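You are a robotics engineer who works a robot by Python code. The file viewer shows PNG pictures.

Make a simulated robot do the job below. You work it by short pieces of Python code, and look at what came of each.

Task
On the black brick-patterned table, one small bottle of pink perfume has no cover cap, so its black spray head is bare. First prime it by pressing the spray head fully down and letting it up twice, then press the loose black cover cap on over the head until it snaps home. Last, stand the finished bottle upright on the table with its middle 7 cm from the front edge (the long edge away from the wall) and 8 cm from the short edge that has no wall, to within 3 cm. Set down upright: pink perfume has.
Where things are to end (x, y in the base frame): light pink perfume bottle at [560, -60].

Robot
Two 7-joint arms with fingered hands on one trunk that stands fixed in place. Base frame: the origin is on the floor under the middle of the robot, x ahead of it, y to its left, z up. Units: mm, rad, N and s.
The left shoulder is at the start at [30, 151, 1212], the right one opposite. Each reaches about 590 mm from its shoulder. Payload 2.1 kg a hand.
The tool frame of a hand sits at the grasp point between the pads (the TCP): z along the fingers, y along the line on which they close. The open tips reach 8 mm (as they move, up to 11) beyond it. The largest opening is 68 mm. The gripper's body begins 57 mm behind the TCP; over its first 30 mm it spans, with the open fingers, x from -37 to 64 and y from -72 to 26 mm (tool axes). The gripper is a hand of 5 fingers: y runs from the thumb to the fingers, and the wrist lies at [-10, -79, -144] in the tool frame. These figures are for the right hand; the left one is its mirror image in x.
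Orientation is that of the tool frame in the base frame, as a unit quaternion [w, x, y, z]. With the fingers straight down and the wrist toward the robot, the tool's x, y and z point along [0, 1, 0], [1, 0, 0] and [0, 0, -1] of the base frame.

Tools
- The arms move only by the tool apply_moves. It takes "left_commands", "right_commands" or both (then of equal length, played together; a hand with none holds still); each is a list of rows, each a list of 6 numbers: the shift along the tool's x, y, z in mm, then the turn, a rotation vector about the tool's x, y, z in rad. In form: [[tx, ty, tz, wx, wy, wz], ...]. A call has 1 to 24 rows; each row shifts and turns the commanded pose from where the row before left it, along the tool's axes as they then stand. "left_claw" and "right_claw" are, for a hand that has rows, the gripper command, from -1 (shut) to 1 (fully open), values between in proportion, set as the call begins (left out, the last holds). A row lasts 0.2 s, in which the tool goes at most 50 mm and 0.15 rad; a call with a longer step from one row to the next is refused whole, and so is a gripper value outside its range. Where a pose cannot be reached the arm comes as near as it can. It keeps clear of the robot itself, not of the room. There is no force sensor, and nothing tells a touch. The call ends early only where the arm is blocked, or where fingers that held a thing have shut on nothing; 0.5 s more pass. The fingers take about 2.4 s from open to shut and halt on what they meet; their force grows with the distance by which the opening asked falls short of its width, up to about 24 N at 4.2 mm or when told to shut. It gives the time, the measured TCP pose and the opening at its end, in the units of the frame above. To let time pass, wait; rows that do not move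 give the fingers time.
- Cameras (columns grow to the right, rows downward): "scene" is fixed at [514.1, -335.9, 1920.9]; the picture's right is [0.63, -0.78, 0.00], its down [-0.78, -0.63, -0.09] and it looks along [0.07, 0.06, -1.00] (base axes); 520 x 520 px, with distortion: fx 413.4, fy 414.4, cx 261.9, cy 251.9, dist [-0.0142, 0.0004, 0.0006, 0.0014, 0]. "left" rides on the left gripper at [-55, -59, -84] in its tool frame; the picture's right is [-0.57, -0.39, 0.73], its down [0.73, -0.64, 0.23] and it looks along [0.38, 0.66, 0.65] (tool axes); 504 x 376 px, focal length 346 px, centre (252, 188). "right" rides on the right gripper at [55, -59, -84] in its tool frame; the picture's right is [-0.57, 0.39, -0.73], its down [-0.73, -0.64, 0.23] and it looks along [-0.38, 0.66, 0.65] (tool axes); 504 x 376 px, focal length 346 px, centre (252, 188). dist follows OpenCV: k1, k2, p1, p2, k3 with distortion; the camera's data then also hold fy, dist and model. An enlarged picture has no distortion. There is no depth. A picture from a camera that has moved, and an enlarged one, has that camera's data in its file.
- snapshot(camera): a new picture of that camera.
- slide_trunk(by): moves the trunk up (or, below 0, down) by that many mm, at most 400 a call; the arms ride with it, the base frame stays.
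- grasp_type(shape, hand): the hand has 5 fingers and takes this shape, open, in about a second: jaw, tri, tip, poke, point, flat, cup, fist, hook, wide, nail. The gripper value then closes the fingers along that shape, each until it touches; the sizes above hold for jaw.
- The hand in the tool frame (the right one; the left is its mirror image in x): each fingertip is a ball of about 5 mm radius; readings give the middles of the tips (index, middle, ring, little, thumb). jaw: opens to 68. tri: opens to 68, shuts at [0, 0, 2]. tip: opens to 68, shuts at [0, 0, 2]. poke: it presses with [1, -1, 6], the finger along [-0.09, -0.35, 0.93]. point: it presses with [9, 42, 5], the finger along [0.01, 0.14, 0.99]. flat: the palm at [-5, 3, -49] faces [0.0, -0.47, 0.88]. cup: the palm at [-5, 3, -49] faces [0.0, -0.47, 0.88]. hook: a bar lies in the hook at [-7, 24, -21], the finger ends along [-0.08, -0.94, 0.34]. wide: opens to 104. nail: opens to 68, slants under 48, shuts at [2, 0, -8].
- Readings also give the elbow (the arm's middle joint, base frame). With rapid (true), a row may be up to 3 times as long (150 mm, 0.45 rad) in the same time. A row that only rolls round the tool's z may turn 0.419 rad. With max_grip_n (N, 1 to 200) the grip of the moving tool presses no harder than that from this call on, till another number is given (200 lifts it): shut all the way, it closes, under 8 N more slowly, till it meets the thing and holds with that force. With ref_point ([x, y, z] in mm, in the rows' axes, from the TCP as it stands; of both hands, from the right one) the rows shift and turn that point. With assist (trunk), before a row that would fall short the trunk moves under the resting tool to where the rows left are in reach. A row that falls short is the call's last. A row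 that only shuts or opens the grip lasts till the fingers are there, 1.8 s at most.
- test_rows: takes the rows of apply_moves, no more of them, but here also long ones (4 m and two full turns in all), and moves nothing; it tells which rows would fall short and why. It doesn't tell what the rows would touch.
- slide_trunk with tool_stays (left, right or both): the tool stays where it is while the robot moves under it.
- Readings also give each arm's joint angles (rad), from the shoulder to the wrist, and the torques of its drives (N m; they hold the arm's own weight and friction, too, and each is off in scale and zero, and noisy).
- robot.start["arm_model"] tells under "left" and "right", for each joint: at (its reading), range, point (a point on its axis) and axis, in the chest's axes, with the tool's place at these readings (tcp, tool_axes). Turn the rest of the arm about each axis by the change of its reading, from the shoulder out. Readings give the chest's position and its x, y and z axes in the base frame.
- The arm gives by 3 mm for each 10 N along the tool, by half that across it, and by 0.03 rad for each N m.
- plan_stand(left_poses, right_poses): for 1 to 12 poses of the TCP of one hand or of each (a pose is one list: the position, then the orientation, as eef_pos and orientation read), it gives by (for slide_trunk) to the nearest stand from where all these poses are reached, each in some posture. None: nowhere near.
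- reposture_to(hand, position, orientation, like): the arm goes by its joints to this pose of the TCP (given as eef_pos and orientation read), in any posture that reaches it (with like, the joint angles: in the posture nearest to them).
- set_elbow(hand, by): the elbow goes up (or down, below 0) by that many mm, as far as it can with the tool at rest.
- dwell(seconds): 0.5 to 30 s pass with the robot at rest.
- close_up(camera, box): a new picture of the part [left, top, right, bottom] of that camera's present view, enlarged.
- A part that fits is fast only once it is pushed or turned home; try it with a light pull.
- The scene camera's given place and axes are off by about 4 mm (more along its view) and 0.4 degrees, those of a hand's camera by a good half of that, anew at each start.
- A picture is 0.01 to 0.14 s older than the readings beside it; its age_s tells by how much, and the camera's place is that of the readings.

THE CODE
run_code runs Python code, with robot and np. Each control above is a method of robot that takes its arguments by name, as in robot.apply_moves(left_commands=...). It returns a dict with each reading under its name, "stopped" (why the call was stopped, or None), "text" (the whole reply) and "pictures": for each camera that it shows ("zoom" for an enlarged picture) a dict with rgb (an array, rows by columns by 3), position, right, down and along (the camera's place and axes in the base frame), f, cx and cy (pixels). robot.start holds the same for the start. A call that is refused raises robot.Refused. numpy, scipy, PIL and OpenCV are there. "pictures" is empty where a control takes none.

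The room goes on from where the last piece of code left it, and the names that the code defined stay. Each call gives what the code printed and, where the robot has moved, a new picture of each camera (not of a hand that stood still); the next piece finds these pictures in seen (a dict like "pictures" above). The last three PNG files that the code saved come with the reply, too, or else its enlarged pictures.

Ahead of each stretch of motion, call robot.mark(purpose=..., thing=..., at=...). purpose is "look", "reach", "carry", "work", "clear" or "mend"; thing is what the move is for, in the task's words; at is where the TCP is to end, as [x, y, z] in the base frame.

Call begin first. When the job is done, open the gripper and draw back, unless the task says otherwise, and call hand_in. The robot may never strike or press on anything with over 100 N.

Request:
begin()

```text
The code runs in /workdir/runs/start0.
t: 0.0
left_eef_pos: [320.4, 17.6, 1117.5]
left_orientation: [-0.001, 0.707, 0.707, 0.001]
left_width: 67.5
left_shape: jaw
left_fingertips: [[-4.1, 37.9, 1.4], [6.8, 38.4, 2.8], [18.7, 38.5, 0.3], [27.9, 37.3, -12.5], [0.0, -39.3, 1.0]]
left_joint angles: [1.677, 0.48, -1.384, 2.15, 1.077, -1.759, 1.573]
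left_joint torques: [5.76, 0.38, 1.96, -0.05, -0.22, 0.05, -0.01]
left_elbow: [234.9, 224.9, 1230.0]
right_eef_pos: [330.5, -275.3, 1059.6]
right_orientation: [-0.001, 0.707, 0.707, 0.0]
right_width: 67.9
right_shape: jaw
right_fingertips: [[3.5, 37.7, 1.8], [-7.0, 38.7, 3.6], [-17.9, 38.7, -0.4], [-27.7, 37.2, -12.3], [-0.5, -39.4, 0.8]]
right_joint angles: [0.206, 1.309, -0.026, 2.094, 1.086, -1.255, 0.539]
right_joint torques: [1.61, 4.01, 2.64, 0.0, -0.19, 0.19, 0.02]
right_elbow: [65.1, -362.6, 1159.9]
trunk travel left (down, up): [-451.0, 452.0]
chest position: [14.0, -1.9, 1212.5]
chest axes: [[0.9988, -0.0001, -0.0494], [0.0002, 1.0, 0.0014], [0.0494, -0.0015, 0.9988]]
at 0 s; pictures: scene, right, left
```

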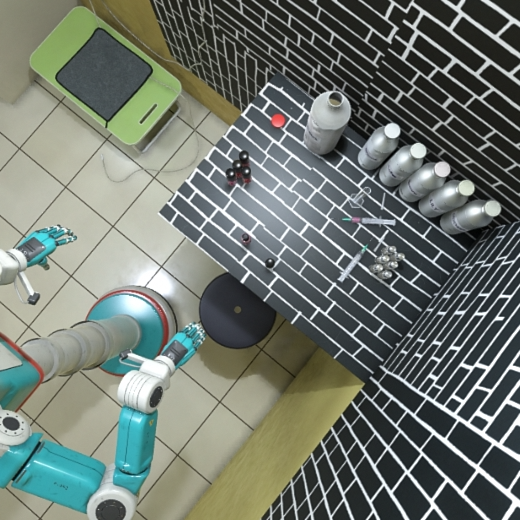

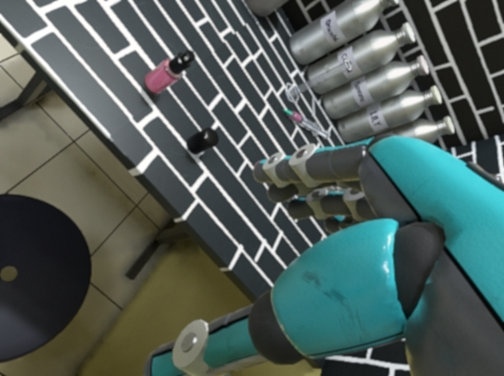

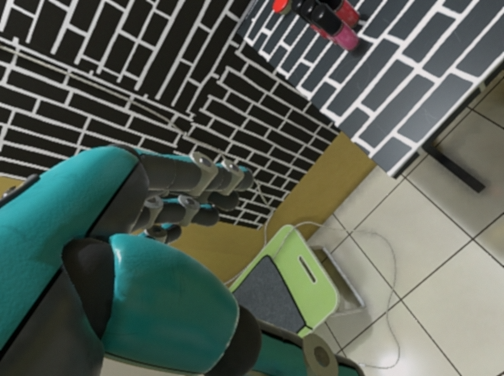

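```python
from PIL import Image
import json
print(robot.start.keys())
for k,v in robot.start['pictures'].items():
    print(k,{a:b for a,b in v.items() if a!='rgb'})
print(json.dumps(robot.start['arm_model'],default=str))
z1=robot.close_up(camera='scene',box=[215,205,301,291])
z2=robot.close_up(camera='right',box=[125,35,245,165])
z3=robot.close_up(camera='scene',box=[150,100,320,270])
for z in (z1,z2,z3):
    print(z['text']); print({a:b for a,b in z['pictures']['zoom'].items() if a!='rgb'}, z['pictures']['zoom']['rgb'].shape)
```

```text
dict_keys(['stopped', 'text', 't', 'left_eef_pos', 'left_orientation', 'left_width', 'left_shape', 'left_fingertips', 'left_joint angles', 'left_joint torques', 'left_elbow', 'right_eef_pos', 'right_orientation', 'right_width', 'right_shape', 'right_fingertips', 'right_joint angles', 'right_joint torques', 'right_elbow', 'trunk travel left (down, up)', 'chest position', 'chest axes', 'pictures', 'arm_model'])
scene {'position': array([ 514.1, -335.9, 1920.9]), 'right': array([ 0.6282, -0.778 ,  0.    ]), 'down': array([-0.775 , -0.6258, -0.088 ]), 'along': array([ 0.0684,  0.0553, -0.9961]), 'f': 413.4, 'cx': 261.9, 'cy': 251.9, 'fy': 414.4, 'dist': array([-0.0142,  0.0004,  0.0006,  0.0014,  0.    ]), 'model': 'radial', 'age_s': 0.031}
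right {'position': array([ 272.5, -220.6, 1143.3]), 'right': array([ 0.3891, -0.5668,  0.7262]), 'down': array([-0.6395, -0.7336, -0.23  ]), 'along': array([ 0.6631, -0.3749, -0.6479]), 'f': 345.8, 'cx': 252.0, 'cy': 188.0, 'age_s': 0.034}
left {'position': array([ 261.4,  -38.6, 1202.7]), 'right': array([-0.3869, -0.5666, -0.7275]), 'down': array([-0.6413,  0.7322, -0.2292]), 'along': array([ 0.6625,  0.3779, -0.6467]), 'f': 345.8, 'cx': 252.0, 'cy': 188.0, 'age_s': 0.023}
{"left": {"at": [1.67709, 0.47927, -1.38457, 2.14937, 1.07757, -1.75894, 1.57307], "range": [[-1.15192, 2.96706], [-0.40143, 2.56563], [-2.56563, 2.56563], [0.03491, 2.51327], [-2.86234, 2.86234], [-2.00713, 2.00713], [-3.00197, 3.00197]], "point": [[15.6, 93.4, 0.0], [15.6, 152.6, -0.1], [73.4, 182.8, 6.2], [219.1, 231.2, 27.0], [235.9, 165.6, 41.5], [219.2, 31.0, 61.3], [254.5, 30.9, 19.1]], "axis": [[-0.0001, -1.0, 0.0014], [-0.1097, 0.0014, 0.994], [-0.882, -0.4612, -0.0967], [0.1926, -0.1656, -0.9672], [0.1222, 0.982, -0.1438], [-0.7664, 0.0013, -0.6423], [-0.6423, 0.0017, 0.7664]], "slides": [false, false, false, false, false, false, false], "tcp": [305.7, 20.8, -78.3], "tool_axes": [[0.0004, 1.0, -0.0019], [0.9987, -0.0003, 0.0517], [0.0517, -0.0019, -0.9987]]}, "right": {"at": [0.20543, 1.309, -0.02583, 2.09474, 1.08594, -1.25489, 0.53913], "range": [[-1.15192, 2.96706], [-0.40143, 2.56563], [-2.56563, 2.56563], [0.03491, 2.51327], [-2.86234, 2.86234], [-2.00713, 2.00713], [-3.00197, 3.00197]], "point": [[15.6, -89.9, 0.2], [15.6, -149.1, 0.3], [19.1, -212.4, -16.2], [52.2, -360.0, -50.0], [119.1, -349.5, -34.9], [232.1, -282.4, 4.1], [267.4, -282.5, -38.1]], "axis": [[-0.0001, -1.0, 0.0014], [-0.9782, -0.0002, -0.2076], [0.0537, -0.9663, -0.2518], [-0.1752, -0.2574, 0.9503], [0.8243, 0.4894,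 0.2845], [0.3946, -0.8571, 0.331], [0.6419, -0.0006, -0.7668]], "slides": [false, false, false, false, false, false, false], "tcp": [318.6, -272.7, -135.5], "tool_axes": [[-0.0011, 1.0, -0.0016], [0.9987, 0.0012, 0.0512], [0.0512, -0.0016, -0.9987]]}}
6.04 times; it has an f, cx and cy of its own
{'position': array([ 514.1, -335.9, 1920.9]), 'right': array([ 0.6282, -0.778 ,  0.    ]), 'down': array([-0.775 , -0.6258, -0.088 ]), 'along': array([ 0.0684,  0.0553, -0.9961]), 'f': 2497.5, 'cx': 283.7, 'cy': 283.4, 'age_s': 0.031} (520, 520, 3)
2.89 times; it has an f, cx and cy of its own
{'position': array([ 272.5, -220.6, 1143.3]), 'right': array([ 0.3891, -0.5668,  0.7262]), 'down': array([-0.6395, -0.7336, -0.23  ]), 'along': array([ 0.6631, -0.3749, -0.6479]), 'f': 1000.1, 'cx': 445.8, 'cy': 442.5, 'age_s': 0.034} (376, 504, 3)
3.05 times; it has an f, cx and cy of its own
{'position': array([ 514.1, -335.9, 1920.9]), 'right': array([ 0.6282, -0.778 ,  0.    ]), 'down': array([-0.775 , -0.6258, -0.088 ]), 'along': array([ 0.0684,  0.0553, -0.9961]), 'f': 1259.9, 'cx': 342.8, 'cy': 464.3, 'age_s': 0.031} (520, 520, 3)
at 0 s; pictures: 002_zoom.png, 003_zoom.png, 004_zoom.png
```

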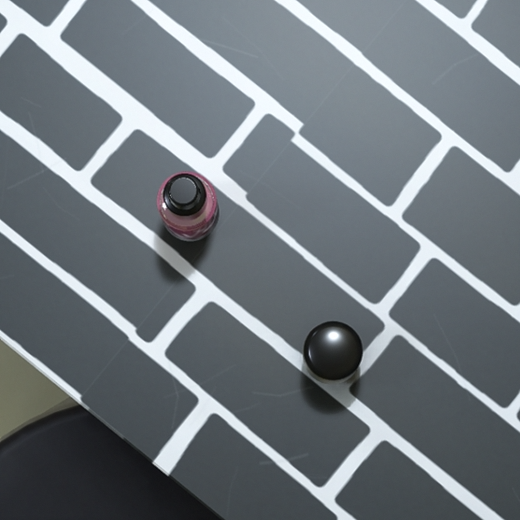

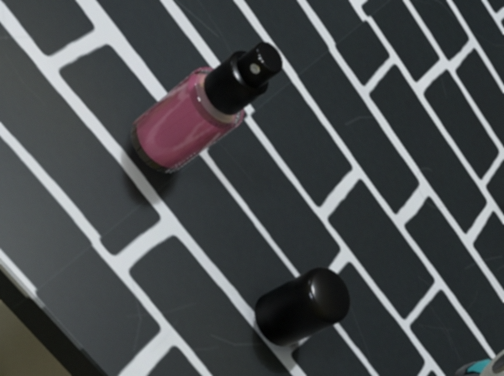

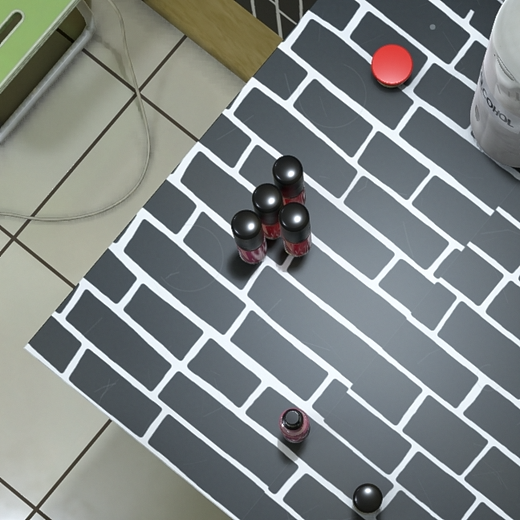

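```python
import cv2
from scipy.spatial.transform import Rotation as Rot
def Z(cam,box):
    return robot.close_up(camera=cam,box=box)['pictures']['zoom']
def ray(p,u,v):
    if 'dist' in p and p['dist'] is not None:
        K=np.array([[p['f'],0,p['cx']],[0,p.get('fy',p['f']),p['cy']],[0,0,1.]])
        x,y=cv2.undistortPoints(np.array([[[u,v]]],float),K,np.array(p['dist']))[0,0]
    else:
        x=(u-p['cx'])/p['f']; y=(v-p['cy'])/p.get('fy',p['f'])
    d=np.array(p['along'])+x*np.array(p['right'])+y*np.array(p['down'])
    return np.array(p['position'],float),d/np.linalg.norm(d)
def proj(p,X):
    d=np.atleast_2d(np.array(X,float))-np.array(p['position'])
    z=d@np.array(p['along']); x=d@np.array(p['right'])/z; y=d@np.array(p['down'])/z
    if 'dist' in p and p['dist'] is not None:
        k1,k2,p1,p2,k3=p['dist']; r2=x*x+y*y; s=1+k1*r2+k2*r2**2+k3*r2**3
        x,y=x*s+2*p1*x*y+p2*(r2+2*x*x), y*s+p1*(r2+2*y*y)+2*p2*x*y
    return np.squeeze(np.stack([p['f']*x+p['cx'],p.get('fy',p['f'])*y+p['cy']],-1))
def onz(p,u,v,z):
    o,d=ray(p,u,v); return o+d*(z-o[2])/d[2]
def tri(*rs):
    A=np.zeros((3,3));b=np.zeros(3)
    for o,d in rs:
        M=np.eye(3)-np.outer(d,d);A+=M;b+=M@o
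    X=np.linalg.solve(A,b)
    return X,[round(float(np.linalg.norm(np.cross(X-o,d))),2) for o,d in rs]
np.set_printoptions(precision=3,suppress=True)
S1=z1['pictures']['zoom'];R1=z2['pictures']['zoom'];S3=z3['pictures']['zoom']
print('head',tri(ray(S1,182,189),ray(R1,269,55)))
print('cap',tri(ray(S1,333,349),ray(R1,330,291)))
# table features
print('T1',tri(ray(S1,203,293),ray(R1,168,219)))
print('T2',tri(ray(S1,157,349),ray(R1,112,268)))
print('T3',tri(ray(S1,131,119),ray(R1,104,35)))
print('T4',tri(ray(S1,83,178),ray(R1,51,63)))
print('T5',tri(ray(S1,381,312),ray(R1,321,216)))
Rb=Z('right',[135,42,205,105]); Rc=Z('right',[170,110,240,172]); Lb=Z('left',[260,0,400,105])
```

```text
head (array([ 589.554, -218.681,  884.266]), [1.69, 1.69])
cap (array([ 580.1  , -308.28 ,  842.559]), [2.34, 2.34])
T1 (array([ 565.005, -245.895,  807.954]), [2.88, 2.88])
T2 (array([ 532.661, -245.92 ,  799.61 ]), [2.04, 2.04])
T3 (array([ 605.366, -172.315,  805.331]), [1.29, 1.29])
T4 (array([ 570.934, -172.036,  806.855]), [1.93, 1.93])
T5 (array([ 609.275, -299.477,  834.973]), [17.4, 17.4])
at 0 s; pictures: 005_zoom.png, 006_zoom.png, 007_zoom.png
```

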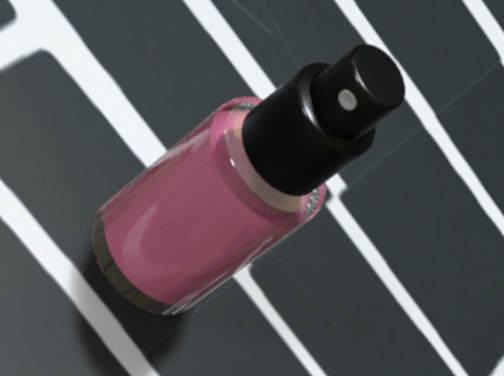

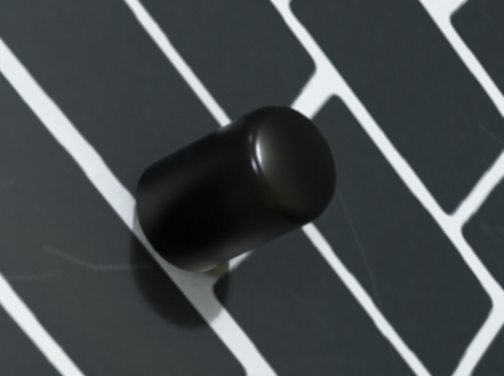

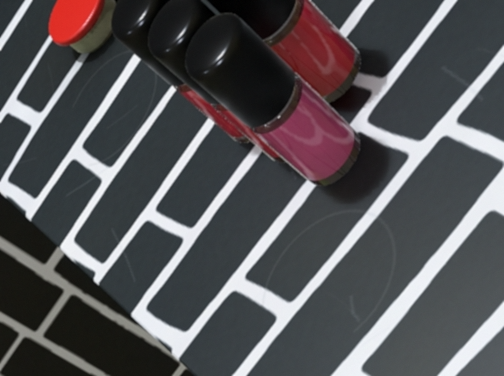

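```python
P0=robot.start['pictures']
def ortho(p,z,x0=470,x1=870,y0=-450,y1=50,s=2):
    xs=np.arange(x1,x0,-1/s); ys=np.arange(y1,y0,-1/s)
    X,Y=np.meshgrid(xs,ys,indexing='ij')
    uv=proj(p,np.stack([X.ravel(),Y.ravel(),np.full(X.size,z)],1)).reshape(*X.shape,2).astype(np.float32)
    return cv2.remap(np.ascontiguousarray(p['rgb']),uv[...,0]-0.5,uv[...,1]-0.5,cv2.INTER_CUBIC)
print('corner',tri(ray(S3,25,347),ray(P0['left'],393,178)))
for z in (800,805,810): print(onz(S3,25,347,z),onz(P0['left'],393,178,z))
o=[ortho(P0[k],805,s=1.4) for k in ('scene','right','left')]
for k,i in zip(('scene','right','left'),o): Image.fromarray(i).save(f'o_{k}.png')
```

```text
corner (array([493.26 ,  18.058, 788.561]), [1.14, 1.14])
[493.786  15.615 800.   ] [486.366  15.437 800.   ]
[493.876  14.047 805.   ] [483.572  14.766 805.   ]
[493.967  12.479 810.   ] [480.779  14.095 810.   ]
at 0 s; pictures: o_scene.png, o_right.png, o_left.png
```

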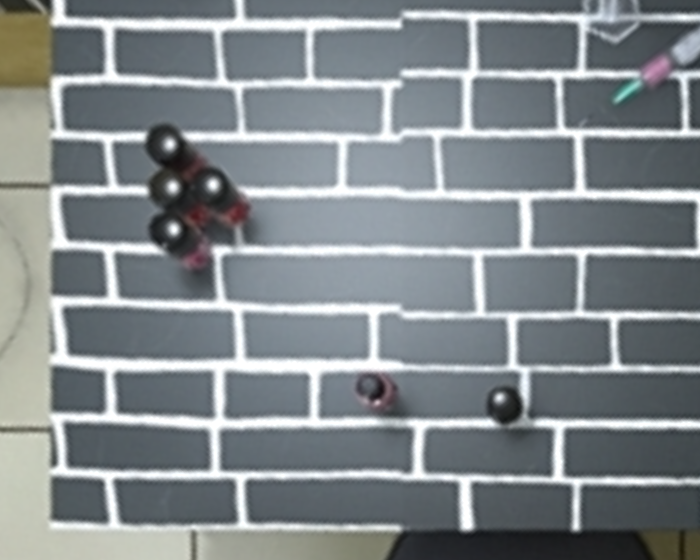

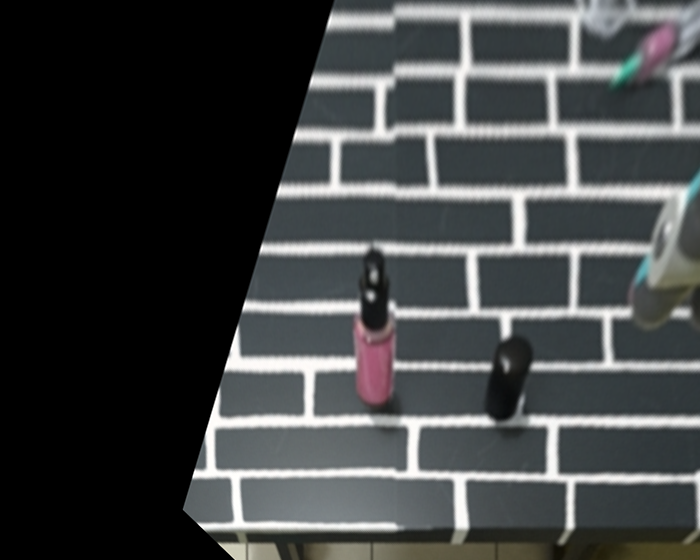

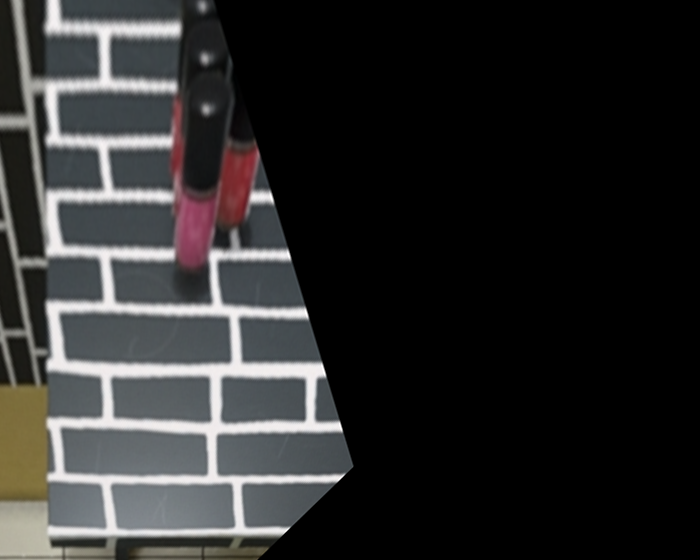

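```python
qd=[0,0.70711,0.70711,0]
Rd=np.array([[0,1,0],[1,0,0],[0,0,-1.]]).T
def q2R(q): return Rot.from_quat([q[1],q[2],q[3],q[0]]).as_matrix()
def R2q(R):
    q=Rot.from_matrix(R).as_quat(); return [float(q[3]),float(q[0]),float(q[1]),float(q[2])]
def Rz(a): return Rot.from_euler('z',a,degrees=True).as_matrix()
def Ry(a): return Rot.from_euler('y',a,degrees=True).as_matrix()
def Rx(a): return Rot.from_euler('x',a,degrees=True).as_matrix()
pts=[(587,-217,875),(587,-217,950),(578,-305,822),(578,-305,920),(560,-60,865),(560,-60,950)]
for yaw in (0,15,30):
    for ex in (0,20,40):
        q=R2q(Rz(yaw)@Rd)
        r=robot.plan_stand(right_poses=[[p[0]+ex,p[1],p[2]]+q for p in pts])
        print(yaw,ex,r['text'])
```

```text
0 0 by: None
0 20 by: None
0 40 by: None
15 0 by: None
15 20 by: None
15 40 by: None
30 0 by: None
30 20 by: None
30 40 by: None
at 0 s; pictures: scene
```

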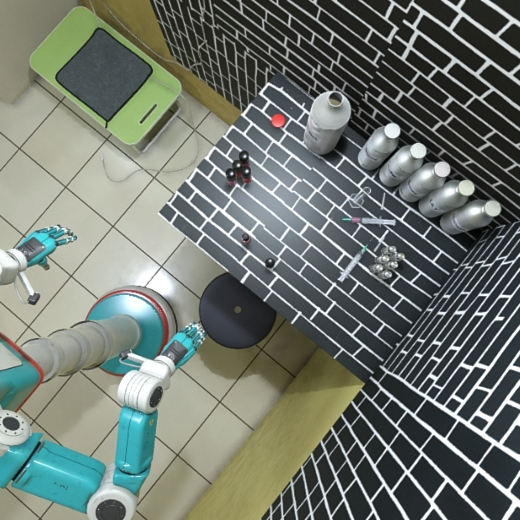

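```python
def Rt(tilt,yaw=0,roll=0): # tilt fingers forward from straight down
    return Rz(yaw)@Ry(-tilt)@Rd@Rz(roll)
print(Rt(30))
for p in [(587,-217,883),(578,-305,822),(560,-60,865)]:
    for tilt in (0,10,20,30,40,50,60,75,90):
        r=robot.plan_stand(right_poses=[list(p)+R2q(Rt(tilt))])
        print(p,tilt,r['text'])
```

```text
[[ 0.     0.866  0.5  ]
 [ 1.     0.     0.   ]
 [ 0.     0.5   -0.866]]
(587, -217, 883) 0 by: None
(587, -217, 883) 10 by: None
(587, -217, 883) 20 by: None
(587, -217, 883) 30 by: -300.0
(587, -217, 883) 40 by: -300.0
(587, -217, 883) 50 by: -300.0
(587, -217, 883) 60 by: -400.0
(587, -217, 883) 75 by: -400.0
(587, -217, 883) 90 by: -400.0
(578, -305, 822) 0 by: None
(578, -305, 822) 10 by: None
(578, -305, 822) 20 by: None
(578, -305, 822) 30 by: None
(578, -305, 822) 40 by: -400.0
(578, -305, 822) 50 by: -400.0
(578, -305, 822) 60 by: -400.0
(578, -305, 822) 75 by: -400.0
(578, -305, 822) 90 by: -400.0
(560, -60, 865) 0 by: None
(560, -60, 865) 10 by: None
(560, -60, 865) 20 by: -300.0
(560, -60, 865) 30 by: -300.0
(560, -60, 865) 40 by: -300.0
(560, -60, 865) 50 by: -400.0
(560, -60, 865) 60 by: -400.0
(560, -60, 865) 75 by: -400.0
(560, -60, 865) 90 by: -400.0
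at 0 s; pictures: scene
```

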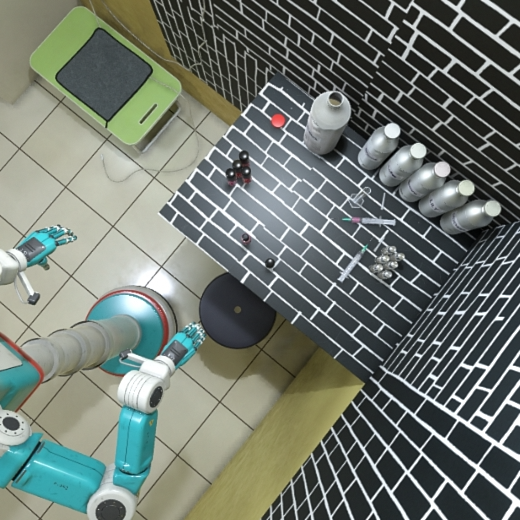

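```python
from scipy.optimize import least_squares
AM=robot.start['arm_model']['right']
def fk(q,full=False):
    pts=np.array(AM['point'],float);ax=np.array(AM['axis'],float);ax/=np.linalg.norm(ax,axis=1)[:,None]
    R=np.eye(3);t=np.zeros(3);P=[];A=[]
    for i in range(7):
        P.append(R@pts[i]+t);A.append(R@ax[i])
        Ri=Rot.from_rotvec(ax[i]*(q[i]-AM['at'][i])).as_matrix()
        t=R@(pts[i]-Ri@pts[i])+t;R=R@Ri
    p=R@np.array(AM['tcp'])+t;Rr=R@np.array(AM['tool_axes']).T
    return (p,Rr,np.array(P),np.array(A)) if full else (p,Rr)
q0=np.array(AM['at'])
for e in (0.035,0.1,0.2,0.3,0.4,0.5,0.6,0.8,1.0):
    q=q0.copy();q[3]=e;p,R,P,A=fk(q,True);print(e,np.linalg.norm(P[5]-P[1]))
p,R,P,A=fk(q0,True);print(R.T@(P[5]-p))
C0=np.array(robot.start['chest position']);CA=np.array(robot.start['chest axes']).T
print(C0+CA@p, C0+CA@P[1])
print('stool',tri(ray(P0['scene'],237,310),ray(P0['right'],9,273)))
def Rs(pitch,yaw,roll=0): # side grasp: x up, y right, z forward; pitched down
    return Rz(yaw)@Ry(pitch)@np.array([[0,0,1],[0,-1,0],[1,0,0.]]).T@Rz(roll)
W=np.array([-10,-79,-144.])
for name,p in (('cap',(578,-305,833)),('bot',(587,-217,880)),('end',(560,-60,880))):
    for pitch in (15,20,25,30):
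        out=[]
        for yaw in (0,10,15,20,25,30,40):
            w=np.array(p)+Rs(pitch,yaw)@W
            out.append(round(float(np.linalg.norm(w-np.array([30,-151,900]))),1))
        print(name,pitch,round(w[2]),out)
```

```text
0.035 420.9115162512059
0.1 422.097059969291
0.2 423.05153824983176
0.3 422.9502432342746
0.4 421.7934292845393
0.5 419.5840013567217
0.6 416.32750811637095
0.8 406.70865397101045
1.0 393.03347825886107
[  -9.828  -79.252 -143.832]
[ 325.469 -274.429 1061.042] [  29.566 -151.002 1211.82 ]
stool (array([ 402.228, -312.072,  457.516]), [3.26, 3.26])
cap 15 861 [415.1, 409.3, 409.0, 410.4, 413.5, 418.2, 432.1]
cap 20 873 [417.0, 411.0, 410.5, 411.7, 414.6, 419.0, 432.4]
cap 25 885 [420.3, 414.0, 413.3, 414.2, 416.8, 420.9, 433.5]
cap 30 896 [425.0, 418.4, 417.4, 418.0, 420.1, 423.8, 435.4]
bot 15 908 [415.6, 404.0, 400.6, 398.9, 399.0, 400.8, 409.3]
bot 20 920 [418.9, 407.3, 403.8, 402.0, 401.9, 403.4, 411.5]
bot 25 932 [423.7, 412.0, 408.4, 406.4, 406.0, 407.3, 414.6]
bot 30 943 [429.7, 417.9, 414.2, 412.0, 411.3, 412.2, 418.7]
end 15 908 [424.0, 403.5, 395.0, 387.9, 382.3, 378.4, 375.7]
end 20 920 [427.1, 406.8, 398.4, 391.3, 385.7, 381.7, 378.6]
end 25 932 [431.4, 411.5, 403.1, 396.1, 390.4, 386.3, 382.9]
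end 30 943 [437.0, 417.4, 409.2, 402.1, 396.5, 392.2, 388.3]
at 0 s; pictures: none, as the robot has not moved
```

```python
rng_=np.array(AM['range'])
def ik(p,R,C,qs,CAx=CA,wreg=0.5):
    pc=CAx.T@(np.array(p)-C);Rc_=CAx.T@R
    def res(q):
        a,b=fk(q);return np.r_[a-pc,200*Rot.from_matrix(Rc_.T@b).as_rotvec(),wreg*(q-qs)]
    s=least_squares(res,np.clip(qs,rng_[:,0]+1e-3,rng_[:,1]-1e-3),bounds=(rng_[:,0],rng_[:,1]))
    return s.x,np.linalg.norm(s.fun[:6])
C1=C0+[0,0,-310]
q=q0
for nm,p,R in [('pre',(540,-217,930),Rt(40,-7)),('poke',(587,-217,883),Rt(40,-7)),('poke35',(587,-217,883),Rt(35,-7)),('cap',(578,-305,833),Rs(25,15)),('capup',(578,-305,925),Rs(25,15)),('botup',(587,-217,925),Rs(25,20)),('bot',(587,-217,880),Rs(25,20)),('end',(560,-60,880),Rs(25,35))]:
    q,e=ik(p,R,C1,q);print(nm,q,round(e,2),C1+CA@fk(q,True)[2][3], robot.plan_stand(right_poses=[list(p)+R2q(R)])['text'])
```

```text
pre [ 1.339  0.486 -0.498  1.233  0.346 -1.034  0.392] 0.01 [ 226.756 -242.463  868.764] by: -300.0
poke [ 1.412  0.334 -0.541  0.736  0.319 -0.67   0.318] 0.0 [ 240.197 -210.303  880.389] by: -300.0
poke35 [ 1.511  0.285 -0.539  0.569  0.389 -0.705  0.219] 0.0 [ 243.875 -200.114  900.914] by: -300.0
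cap [ 1.245  0.307 -0.055  0.66  -0.156 -0.675  1.628] 0.01 [ 233.088 -215.815  849.665] by: -400.0
capup [ 1.568  0.294 -0.074  0.472 -0.145 -0.788  1.53 ] 0.0 [ 240.062 -212.686  916.894] by: -300.0
botup [ 1.471  0.137 -0.119  0.688 -0.205 -0.93   1.629] 0.0 [ 247.683 -177.886  895.217] by: -300.0
bot [ 1.309  0.146 -0.116  0.798 -0.221 -0.885  1.668] 0.0 [ 243.507 -179.952  860.187] by: -300.0
end [ 1.172 -0.096 -0.246  1.106 -0.221 -1.062  1.674] 0.0 [ 235.868 -124.043  830.707] by: -300.0
at 0 s; pictures: scene
```

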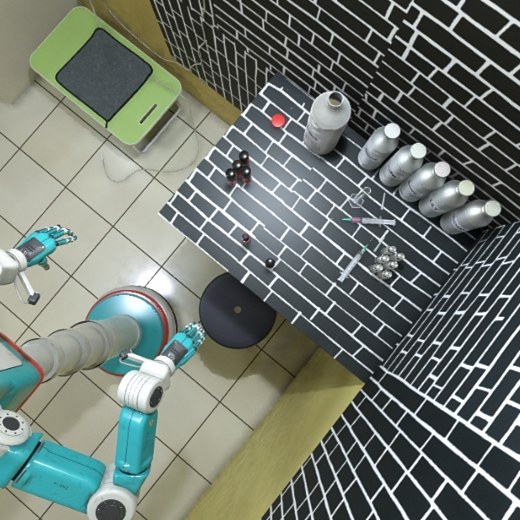

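```python
for z in (780,833,880,925,960):
    print(z,[(x,robot.plan_stand(right_poses=[[x,-305,z]+R2q(Rs(25,15))])['by']) for x in (560,570,575,580,585,590,595,600)])
r=robot.plan_stand(right_poses=[list(p)+R2q(R) for p,R in [((587,-217,878),Rt(40,-7)),((578,-305,833),Rs(25,15)),((587,-217,925),Rs(25,20)),((560,-60,880),Rs(25,35))]])
print(r['text'])
```

```text
780 [(560, -400.0), (570, -400.0), (575, -400.0), (580, -400.0), (585, -400.0), (590, -400.0), (595, -400.0), (600, -400.0)]
833 [(560, -400.0), (570, -400.0), (575, -400.0), (580, -400.0), (585, -400.0), (590, -400.0), (595, -400.0), (600, -400.0)]
880 [(560, -300.0), (570, -300.0), (575, -300.0), (580, -300.0), (585, -300.0), (590, -300.0), (595, -300.0), (600, -300.0)]
925 [(560, -300.0), (570, -300.0), (575, -300.0), (580, -300.0), (585, -300.0), (590, -300.0), (595, -300.0), (600, None)]
960 [(560, -200.0), (570, -200.0), (575, -200.0), (580, -200.0), (585, -200.0), (590, None), (595, None), (600, None)]
by: -300.0
at 0 s; pictures: scene
```

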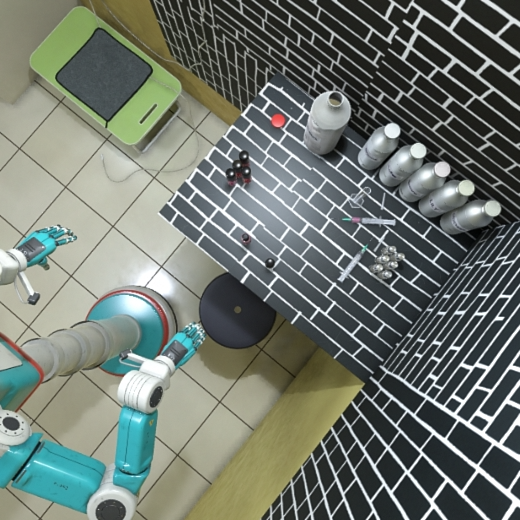

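```python
import time
def hires(cam,box=None,s=3):
    Wd,Hh=(520,520) if cam=='scene' else (504,376)
    f0,cx0,cy0=(413.4,261.9,251.9) if cam=='scene' else (345.8,252.,188.)
    if box is None: box=[0,0,Wd,Hh]
    tw,th=int(Wd/s),int(Hh/s)
    nx=max(1,int(np.ceil((box[2]-box[0]-4)/(tw-4))));ny=max(1,int(np.ceil((box[3]-box[1]-4)/(th-4))))
    ow,oh=int((box[2]-box[0])*s),int((box[3]-box[1])*s)
    out=np.zeros((oh,ow,3),np.uint8)
    F=f0*s;CX=(cx0-box[0])*s;CY=(cy0-box[1])*s
    U,V=np.meshgrid(np.arange(ow)+.5,np.arange(oh)+.5)
    for l in np.linspace(box[0],max(box[0],box[2]-tw),nx):
        for t in np.linspace(box[1],max(box[1],box[3]-th),ny):
            l_=int(min(round(l),Wd-tw));t_=int(min(round(t),Hh-th))
            z=Z(cam,[l_,t_,l_+tw,t_+th])
            u=((U-CX)/F*z['f']+z['cx']-.5).astype(np.float32);v=((V-CY)/F*z['f']+z['cy']-.5).astype(np.float32)
            m=(u>=0)&(v>=0)&(u<=Wd-1)&(v<=Hh-1)
            out[m]=cv2.remap(np.ascontiguousarray(z['rgb']),u,v,cv2.INTER_LINEAR)[m]
    return dict(rgb=out,position=z['position'],right=z['right'],down=z['down'],along=z['along'],f=F,cx=CX,cy=CY)
t0=time.time()
HS=hires('scene',[150,110,380,340],4)
HR0=hires('right',[0,0,330,245],3)
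HL0=hires('left',[240,0,504,190],3)
print(time.time()-t0)
Image.fromarray(HS['rgb']).save('HS.png');Image.fromarray(HR0['rgb']).save('HR0.png')
```

```text
6.039795160293579
at 0 s; pictures: HS.png, HR0.png
```

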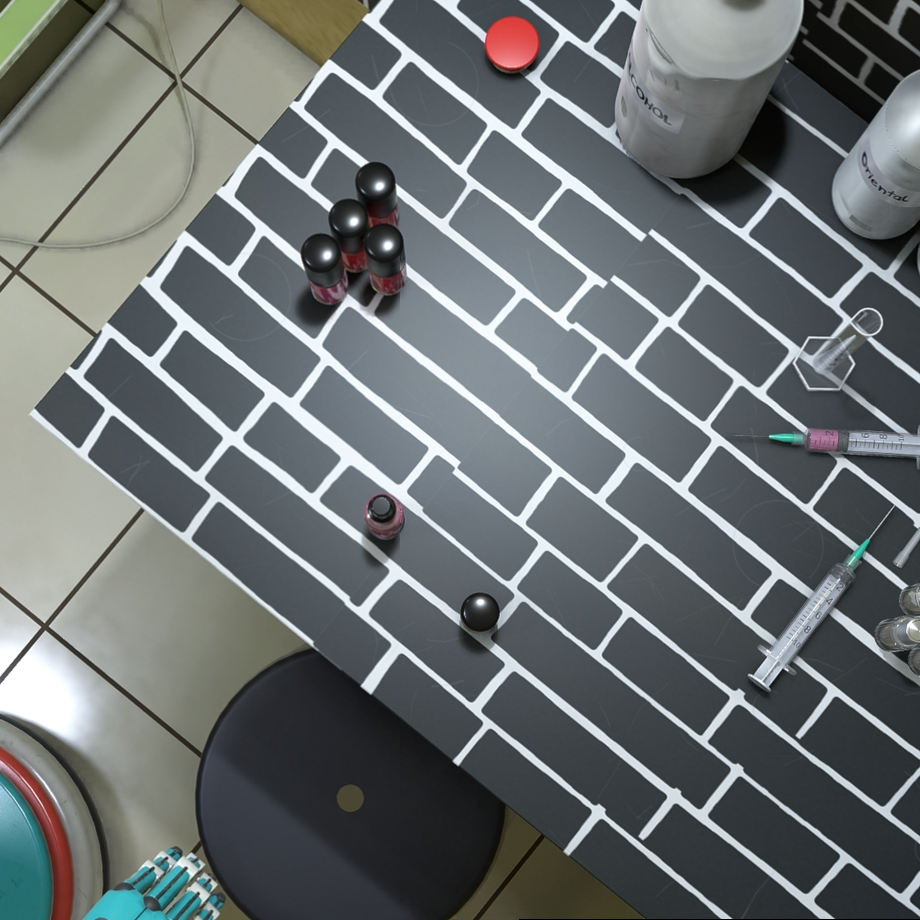

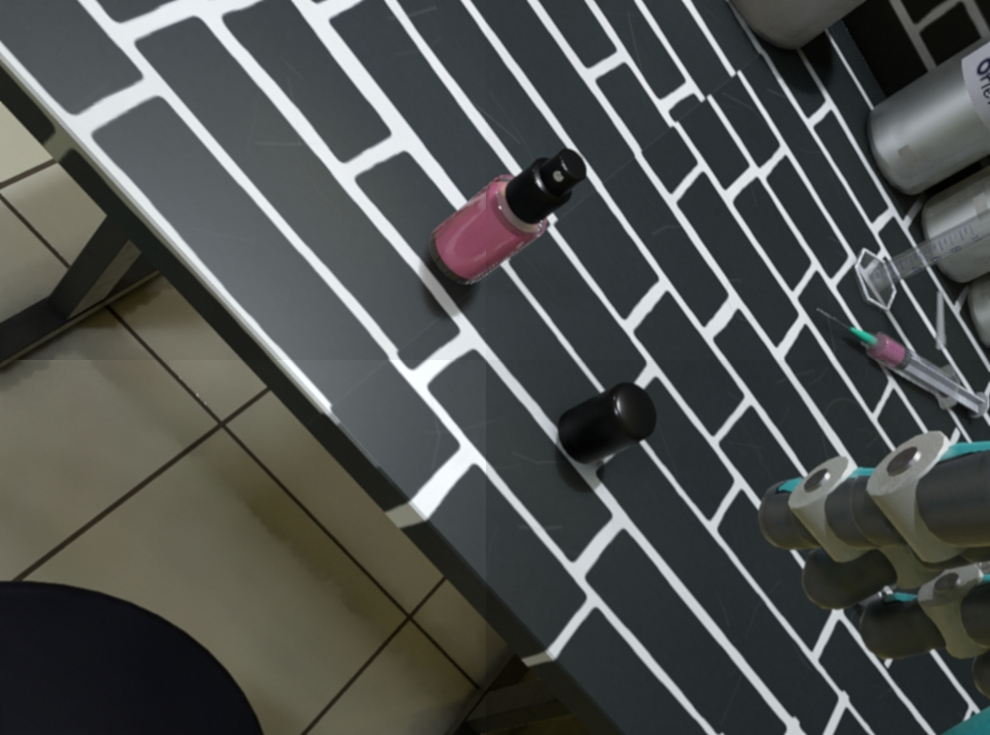

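```python
cmd={'p':np.array(robot.start['right_eef_pos'],float),'R':q2R(robot.start['right_orientation'])}
last={'r':robot.start}
def rows_for(poses):
    p,R=cmd['p'].copy(),cmd['R'].copy();rows=[]
    for p2,R2 in poses:
        rows.append([float(x) for x in np.r_[R.T@(np.array(p2)-p),Rot.from_matrix(R.T@R2).as_rotvec()]]);p,R=np.array(p2,float),R2
    return rows
def line(p2,R2=None,step=30,astep=0.11,n=None,frm=None,ease=True):
    p,R=frm if frm is not None else (cmd['p'],cmd['R'])
    p=np.array(p,float);p2=np.array(p2,float);R2=R if R2 is None else R2
    rv=Rot.from_matrix(R.T@R2).as_rotvec()
    if n is None: n=max(1,int(np.ceil(max(np.linalg.norm(p2-p)/step,np.linalg.norm(rv)/astep))))
    s=np.arange(1,n+1)/n
    if ease and n>2: s=0.5*s+0.5*(3*s**2-2*s**3)
    return [(p+(p2-p)*t,R@Rot.from_rotvec(rv*t).as_matrix()) for t in s]
def report(r):
    last['r']=r
    p=np.array(r['right_eef_pos']);R=q2R(r['right_orientation'])
    print('t',r['t'],'stopped',r['stopped'],'pos',p,'err',p-cmd['p'],'roterr',Rot.from_matrix(R@cmd['R'].T).as_rotvec(),'w',r['right_width'])
    print('  tips',r['right_fingertips']);print('  q',r['right_joint angles'],'tau',r['right_joint torques'],'elbow',r['right_elbow'],'chest',r['chest position'])
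def go(poses,**kw):
    r=robot.apply_moves(right_commands=rows_for(poses),**kw)
    cmd['p'],cmd['R']=np.array(poses[-1][0],float),poses[-1][1]
    report(r);return r
def test(poses): print(robot.test_rows(right_commands=rows_for(poses))['text'])
pA=np.array([500,-235,945.]);RA=Rt(26,-4)
print(ik(pA,RA,C0,q0),ik(pA,RA,C1,q0))
path=line(pA,RA,step=28);test(path)
```

```text
(array([ 0.653,  0.454, -0.377,  1.077,  0.286, -0.494,  0.327]), np.float64(0.0054583699067025865)) (array([ 1.482,  0.571, -0.498,  1.228,  0.608, -1.36 ,  0.248]), np.float64(0.00596039805269981))
every row is in reach
right fingertips at the last pose, as now bent (base frame): [[532.0, -233.0, 960.0], [533.0, -244.0, 960.0], [531.0, -255.0, 962.0], [523.0, -264.0, 972.0], [463.0, -232.0, 927.0]]
at 0 s; pictures: scene
```

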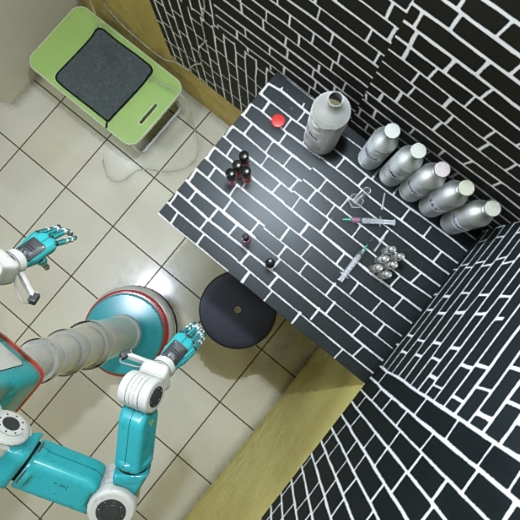

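```python
robot.mark(purpose='reach',thing='spray head of the pink perfume bottle',at=[587,-217,900])
report(robot.grasp_type(shape='poke',hand='right'))
go(path)
r=robot.slide_trunk(by=-310,tool_stays='right');print(r['text']);report(r)
```

```text
t 1.6 stopped None pos [ 330.7 -275.  1059.9] err [0.2 0.3 0.3] roterr [-0.     0.003  0.   ] w 0.1
  tips [[1.5, 5.0, 3.3], [-6.2, -2.3, -27.4], [-17.9, -4.3, -34.2], [-25.6, -6.1, -37.0], [6.7, 0.7, -25.6]]
  q [0.215, 1.307, -0.033, 2.093, 1.087, -1.258, 0.539] tau [2.13, 3.99, 2.56, -0.07, -0.21, 0.13, 0.0] elbow [64.5, -361.8, 1159.2] chest [14.0, -1.9, 1212.5]
t 4.3 stopped None pos [ 495.6 -234.7  944.5] err [-4.4  0.3 -0.5] roterr [-0.002  0.004 -0.002] w 0.1
  tips [[0.9, 0.2, 2.4], [-6.3, -3.0, -31.0], [-17.3, -4.5, -36.4], [-23.8, -5.6, -41.0], [4.3, -2.7, -26.9]]
  q [0.611, 0.511, -0.422, 1.187, 0.244, -0.536, 0.445] tau [3.74, 2.06, 1.65, 1.29, -0.15, 0.24, 0.02] elbow [155.9, -248.9, 1059.4] chest [15.5, -0.3, 1212.4]
t: 9.5
left_eef_pos: [320.4, 17.4, 808.6]
left_orientation: [-0.001, 0.707, 0.707, 0.001]
left_width: 67.5
left_shape: jaw
left_fingertips: [[-4.1, 37.9, 1.4], [6.8, 38.4, 2.8], [18.7, 38.5, 0.3], [27.9, 37.3, -12.5], [0.0, -39.3, 1.0]]
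left_joint angles: [1.689, 0.41, -1.187, 2.313, 1.059, -2.025, 1.648]
left_joint torques: [4.77, 0.74, 1.53, -0.04, -0.28, 0.11, -0.04]
left_elbow: [275.3, 216.9, 889.8]
right_eef_pos: [495.2, -234.0, 947.2]
right_orientation: [0.164, 0.713, 0.664, 0.151]
right_width: 0.1
right_shape: poke
right_fingertips: [[0.9, 0.2, 2.4], [-6.3, -3.0, -31.0], [-17.3, -4.5, -36.4], [-23.8, -5.6, -41.0], [4.3, -2.7, -26.9]]
right_joint angles: [1.543, 0.654, -0.375, 1.567, 0.625, -1.581, 0.325]
right_joint torques: [4.1, 0.89, 1.54, 0.61, -0.22, 0.34, 0.04]
right_elbow: [247.7, -276.8, 874.9]
trunk travel left (down, up): [-141.0, 762.0]
chest position: [52.4, -1.1, 901.4]
chest axes: [[0.9762, 0.0002, -0.2169], [0.0, 1.0, 0.0009], [0.2169, -0.0009, 0.9762]]
t 9.5 stopped None pos [ 495.2 -234.   947.2] err [-4.8  1.   2.2] roterr [-0.002  0.004 -0.002] w 0.1
  tips [[0.9, 0.2, 2.4], [-6.3, -3.0, -31.0], [-17.3, -4.5, -36.4], [-23.8, -5.6, -41.0], [4.3, -2.7, -26.9]]
  q [1.543, 0.654, -0.375, 1.567, 0.625, -1.581, 0.325] tau [4.1, 0.89, 1.54, 0.61, -0.22, 0.34, 0.04] elbow [247.7, -276.8, 874.9] chest [52.4, -1.1, 901.4]
at 10 s; pictures: scene, right, left
```

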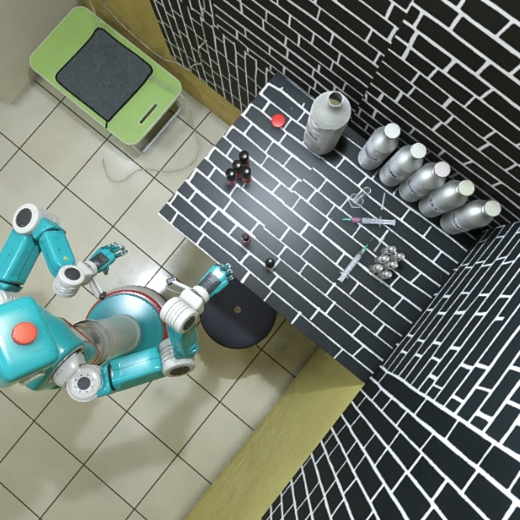

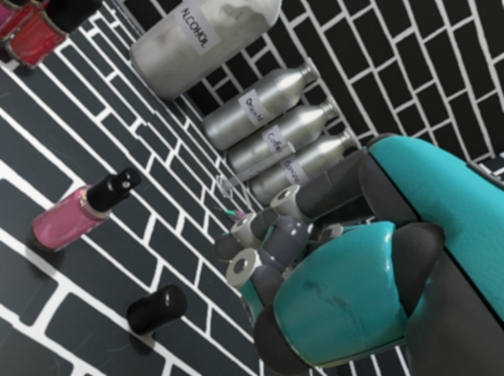

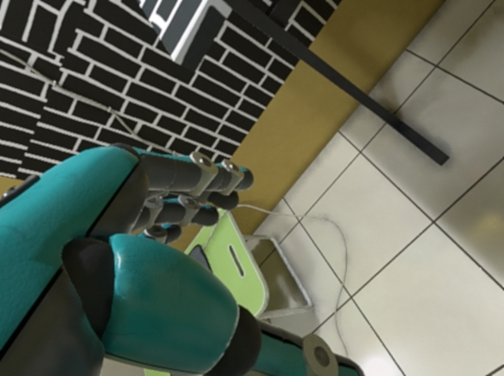

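```python
def fkbase(r):
    p,R=fk(np.array(r['right_joint angles']));A=np.array(r['chest axes']).T
    return np.array(r['chest position'])+A@p,A@R
print(fkbase(last['r'])[0])
def grab(box=[0,0,300,376],s=3):
    H=hires('right',box,s);H['tp']=np.array(last['r']['right_eef_pos']);H['tR']=q2R(last['r']['right_orientation']);H['tips']=np.array(last['r']['right_fingertips'])
    print('cam in tool',H['tR'].T@(H['position']-H['tp']),H['tR'].T@H['along'],H['tR'].T@H['right']);return H
HR0['tp']=np.array(robot.start['right_eef_pos']);HR0['tR']=q2R(robot.start['right_orientation']);HR0['tips']=np.array(robot.start['right_fingertips'])
print(HR0['tR'].T@(HR0['position']-HR0['tp']),HR0['tR'].T@HR0['along'],HR0['tR'].T@HR0['right'])
HR1=grab()
Rb1=Z('right',[15,155,155,259]);Rc1=Z('right',[115,278,199,341])
Image.fromarray(HR1['rgb']).save('HR1.png')
```

```text
[ 490.581 -232.873  949.856]
[ 54.818 -58.118 -83.54 ] [-0.376  0.664  0.646] [-0.566  0.388 -0.728]
cam in tool [ 53.508 -58.028 -82.36 ] [-0.378  0.663  0.646] [-0.567  0.386 -0.728]
at 10 s; pictures: HR1.png
```

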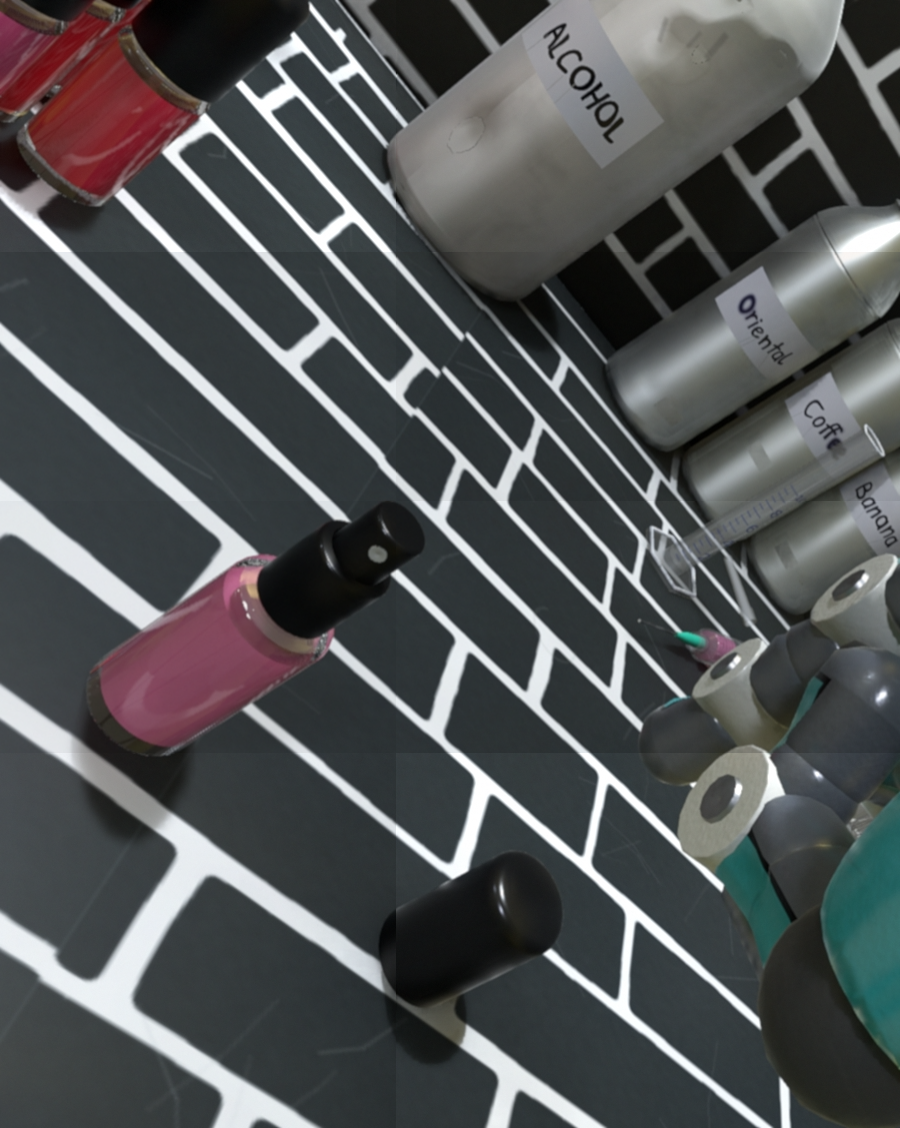

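```python
def orthog(p,z,x0,x1,y0,y1,s):
    xs=x1-(np.arange(int(round((x1-x0)*s))))/s; ys=y1-(np.arange(int(round((y1-y0)*s))))/s
    X,Y=np.meshgrid(xs,ys,indexing='ij')
    P=np.stack([X.ravel(),Y.ravel(),np.full(X.size,z)],1)
    uv=proj(p,P).reshape(*X.shape,2).astype(np.float32)
    h,w=p['rgb'].shape[:2]
    ok=(uv[...,0]>2)&(uv[...,0]<w-2)&(uv[...,1]>2)&(uv[...,1]<h-2)&(((P-p['position'])@p['along']).reshape(X.shape)>0)
    if 'g' not in p: p['g']=p['rgb'].min(2).astype(np.float32)
    return cv2.remap(p['g'],uv[...,0]-0.5,uv[...,1]-0.5,cv2.INTER_LINEAR),ok
ZT=805.
G,ok=orthog(HS,ZT,495,800,-450,10,2)
Gb=cv2.GaussianBlur((G>190).astype(np.float32),(0,0),3)
cs=cv2.goodFeaturesToTrack(Gb,200,0.12,24,blockSize=15)[:,0]
feats=[np.array([800-v/2,10-u/2,ZT]) for u,v in cs]
print(len(feats))
def norm(g):
    lo,hi=np.percentile(g,25),np.percentile(g,97);return np.clip(((g-lo)/(hi-lo+1e-6)-0.5)*2.5+0.5,0,1).astype(np.float32),hi-lo
def match(H,Hs,zt,X,hw=11,sr=9,s=4):
    a,oa=orthog(Hs,zt,X[0]-hw,X[0]+hw,X[1]-hw,X[1]+hw,s)
    b,ob=orthog(H,zt,X[0]-hw-sr,X[0]+hw+sr,X[1]-hw-sr,X[1]+hw+sr,s)
    if not oa.all() or ob.mean()<0.75: return None
    a,ca=norm(a);b,cb=norm(b)
    if cb<60: return None
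    a=cv2.GaussianBlur(a,(0,0),2);b=cv2.GaussianBlur(b,(0,0),2)
    m=cv2.matchTemplate(b,a,cv2.TM_CCOEFF_NORMED);i,j=np.unravel_index(m.argmax(),m.shape)
    if m[i,j]<0.95 or min(i,j)==0 or i==m.shape[0]-1 or j==m.shape[1]-1: return None
    if not ob[i:i+a.shape[0],j:j+a.shape[1]].all(): return None
    di=0.5*(m[i-1,j]-m[i+1,j])/(m[i-1,j]-2*m[i,j]+m[i+1,j]);dj=0.5*(m[i,j-1]-m[i,j+1])/(m[i,j-1]-2*m[i,j]+m[i,j+1])
    return proj(H,[X[0]+sr-(i+di)/s,X[1]+sr-(j+dj)/s,zt])
fuv=[proj(HS,X) for X in feats]
def corr(p,dt,dr):
    R=Rot.from_rotvec(dr).as_matrix();q=dict(p);q['position']=p['position']+dt
    for k in('right','down','along'):q[k]=R@p[k]
    return q
def addview(H,Hc=None,Sc=None,zt=ZT,sr=9):
    Hc=Hc or H;Sc=Sc or HS
    H['m']=[(k,uv) for k,u in enumerate(fuv) for uv in [match(Hc,Sc,zt,onz(Sc,*u,zt),sr=sr)] if uv is not None]
    print('matches',len(H['m']))
for H in (HR0,HR1,HL0): addview(H,sr=12)
def onzv(p,uv,z):
    uv=np.atleast_2d(uv);d=p['along']+np.outer((uv[:,0]-p['cx'])/p['f'],p['right'])+np.outer((uv[:,1]-p['cy'])/p['f'],p['down'])
    return p['position']+d*((z-p['position'][2])/d[:,2])[:,None]
def unpack(x,views):
    Sc=corr(HS,x[1:4],x[4:7]);Lc=corr(HL0,x[13:16],x[16:19]);V=[]
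    for i,H in enumerate(views):
        e=x[19+6*i:25+6*i];H['dt']=H['tR']@x[7:10]+e[:3];H['dr']=H['tR']@x[10:13]+e[3:];V.append(corr(H,H['dt'],H['dr']))
    return ZT+x[0],Sc,Lc,V
def bundle(views):
    sig=np.r_[30,3,3,6,[.005]*3,[1.7]*3,[.003]*3,[2]*3,[.004]*3,np.tile([.7,.7,.7,.0015,.0015,.0015],len(views))]
    def res(x,show=False):
        zt,Sc,Lc,V=unpack(x,views);out=[x/sig]
        for Hc in [Lc]+V:
            if not Hc['m']: continue
            X=onzv(Sc,np.array([fuv[k] for k,_ in Hc['m']]),zt);Y=onzv(Hc,np.array([u for _,u in Hc['m']]),zt)
            out.append(((X-Y)[:,:2]/0.2).ravel())
            if show: print('rms',(X-Y)[:,:2].std(0),len(X))
        c=onz(corr(S3,x[1:4],x[4:7]),25,347,zt)
        if show: print('corner',c)
        out.append((c[:2]-[490,20])/3)
        return np.concatenate(out)
    s=least_squares(res,np.zeros(len(sig)),x_scale=sig,loss='soft_l1',f_scale=2);res(s.x,True)
    sd=np.sqrt(np.diag(np.linalg.inv(s.jac.T@s.jac)))
    print('zt',ZT+s.x[0],sd[0],'scene',s.x[1:7],'mount',s.x[7:10],s.x[10:13]*1000,sd[7:10]);print('views',s.x[19:].reshape(-1,6)*[1,1,1,1e3,1e3,1e3])
    return s.x
views=[HR0,HR1];xb=bundle(views);zt,Sc,Lc,V=unpack(xb,views)
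S1c=corr(S1,xb[1:4],xb[4:7])
print('head',tri(ray(S1c,182.5,189.5),ray(corr(Rb,HR0['dt'],HR0['dr']),380,75),ray(V[1],405,528)))
print('tip px',proj(V[1],HR1['tp']+HR1['tR']@HR1['tips'][0]),proj(V[0],HR0['tp']+(HR0['tR']@HR0['tips'].T).T))
```

```text
81
matches 40
matches 29
matches 27
rms [1.063 0.812] 27
rms [0.815 1.295] 40
rms [0.347 0.827] 29
corner [ 490.933 -125.023 1085.633]
zt 1085.632641590916 29.181553837095844 scene [ -16.155  107.664 -509.135    0.003    0.002    0.004] mount [  3.075 151.632 -45.102] [ 3.367 -0.069  0.513] [ 2.661 16.517  5.382]
views [[  2.106  23.015  -2.907  -0.516   0.954   0.171]
 [-61.242  -1.192  39.925   0.567  -0.216  -0.053]]
head (array([ 519.113, -193.826, 1108.935]), [0.16, 0.01, 0.17])
tip px [-535.195 1694.324] [[ -251.363  2294.749]
 [ -112.377  2266.349]
 [   20.094  2325.593]
 [  157.26   2516.9  ]
 [-3599.651  8286.875]]
at 10 s; pictures: none, as the robot has not moved
```

```python
def clean(H,th=0.6):
    if len(H['m'])<6: return
    X=onzv(HS,np.array([fuv[k] for k,_ in H['m']]),ZT)[:,:2];Y=onzv(H,np.array([u for _,u in H['m']]),ZT)[:,:2]
    M,inl=cv2.findHomography(Y,X,cv2.RANSAC,th);H['m']=[m for m,i in zip(H['m'],inl.ravel()) if i];print('inliers',len(H['m']))
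for H in (HR0,HR1,HL0): clean(H)
def bundle(views):
    sig=np.r_[30,3,3,6,[.005]*3,[1.7]*3,[.003]*3,[2]*3,[.004]*3,np.tile([.7,.7,.7,.002,.002,.002],len(views))]
    def res(x,show=False):
        zt,Sc,Lc,V=unpack(x,views);out=[x/sig]
        for Hc in [Lc]+V:
            if not Hc['m']: continue
            X=onzv(Sc,np.array([fuv[k] for k,_ in Hc['m']]),zt);Y=onzv(Hc,np.array([u for _,u in Hc['m']]),zt)
            out.append(((X-Y)[:,:2]/0.25).ravel())
            if show: print('rms',(X-Y)[:,:2].std(0),len(X))
        c=onz(corr(S3,x[1:4],x[4:7]),25,347,zt)
        if show: print('corner',c)
        out.append((c[:2]-[490,20])/4)
        return np.concatenate(out)
    s=least_squares(res,np.zeros(len(sig)),x_scale=sig);res(s.x,True)
    sd=np.sqrt(np.diag(np.linalg.inv(s.jac.T@s.jac)))
    print('zt',ZT+s.x[0],sd[0],'scene',s.x[1:7],'left',s.x[13:19],'mount',s.x[7:10],s.x[10:13]*1000,sd[7:10]);print('views',s.x[19:].reshape(-1,6)*[1,1,1,1e3,1e3,1e3])
    return s.x
xb=bundle(views);zt,Sc,Lc,V=unpack(xb,views)
S1c=corr(S1,xb[1:4],xb[4:7])
print('head',tri(ray(S1c,182.5,189.5),ray(corr(Rb,HR0['dt'],HR0['dr']),380,75),ray(V[1],405,528)))
print('tip px',proj(V[1],HR1['tp']+HR1['tR']@HR1['tips'][0]),proj(V[0],HR0['tp']+(HR0['tR']@HR0['tips'].T).T))
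```

```text
inliers 34
inliers 26
inliers 25
rms [0.078 0.081] 25
rms [0.065 0.059] 34
rms [0.028 0.093] 26
corner [493.344  16.45  800.843]
zt 800.8431056283843 2.1201172804290245 scene [-0.183  0.232  0.651  0.001 -0.001  0.004] left [ 2.035  0.751 -0.726  0.     0.001 -0.001] mount [ 0.048 -1.201 -0.098] [ 2.606 -1.384  0.791] [1.253 1.189 1.269]
views [[-0.447 -0.697 -0.361 -0.939  1.156 -1.031]
 [ 0.105  0.701  0.443 -0.005  0.006  0.755]]
head (array([ 589.867, -219.587,  880.932]), [0.55, 0.01, 0.54])
tip px [676.199 748.967] [[ 791.308  518.017]
 [ 825.857  573.441]
 [ 889.512  623.696]
 [ 994.296  665.974]
 [ 494.501 1102.457]]
at 10 s; pictures: none, as the robot has not moved
```

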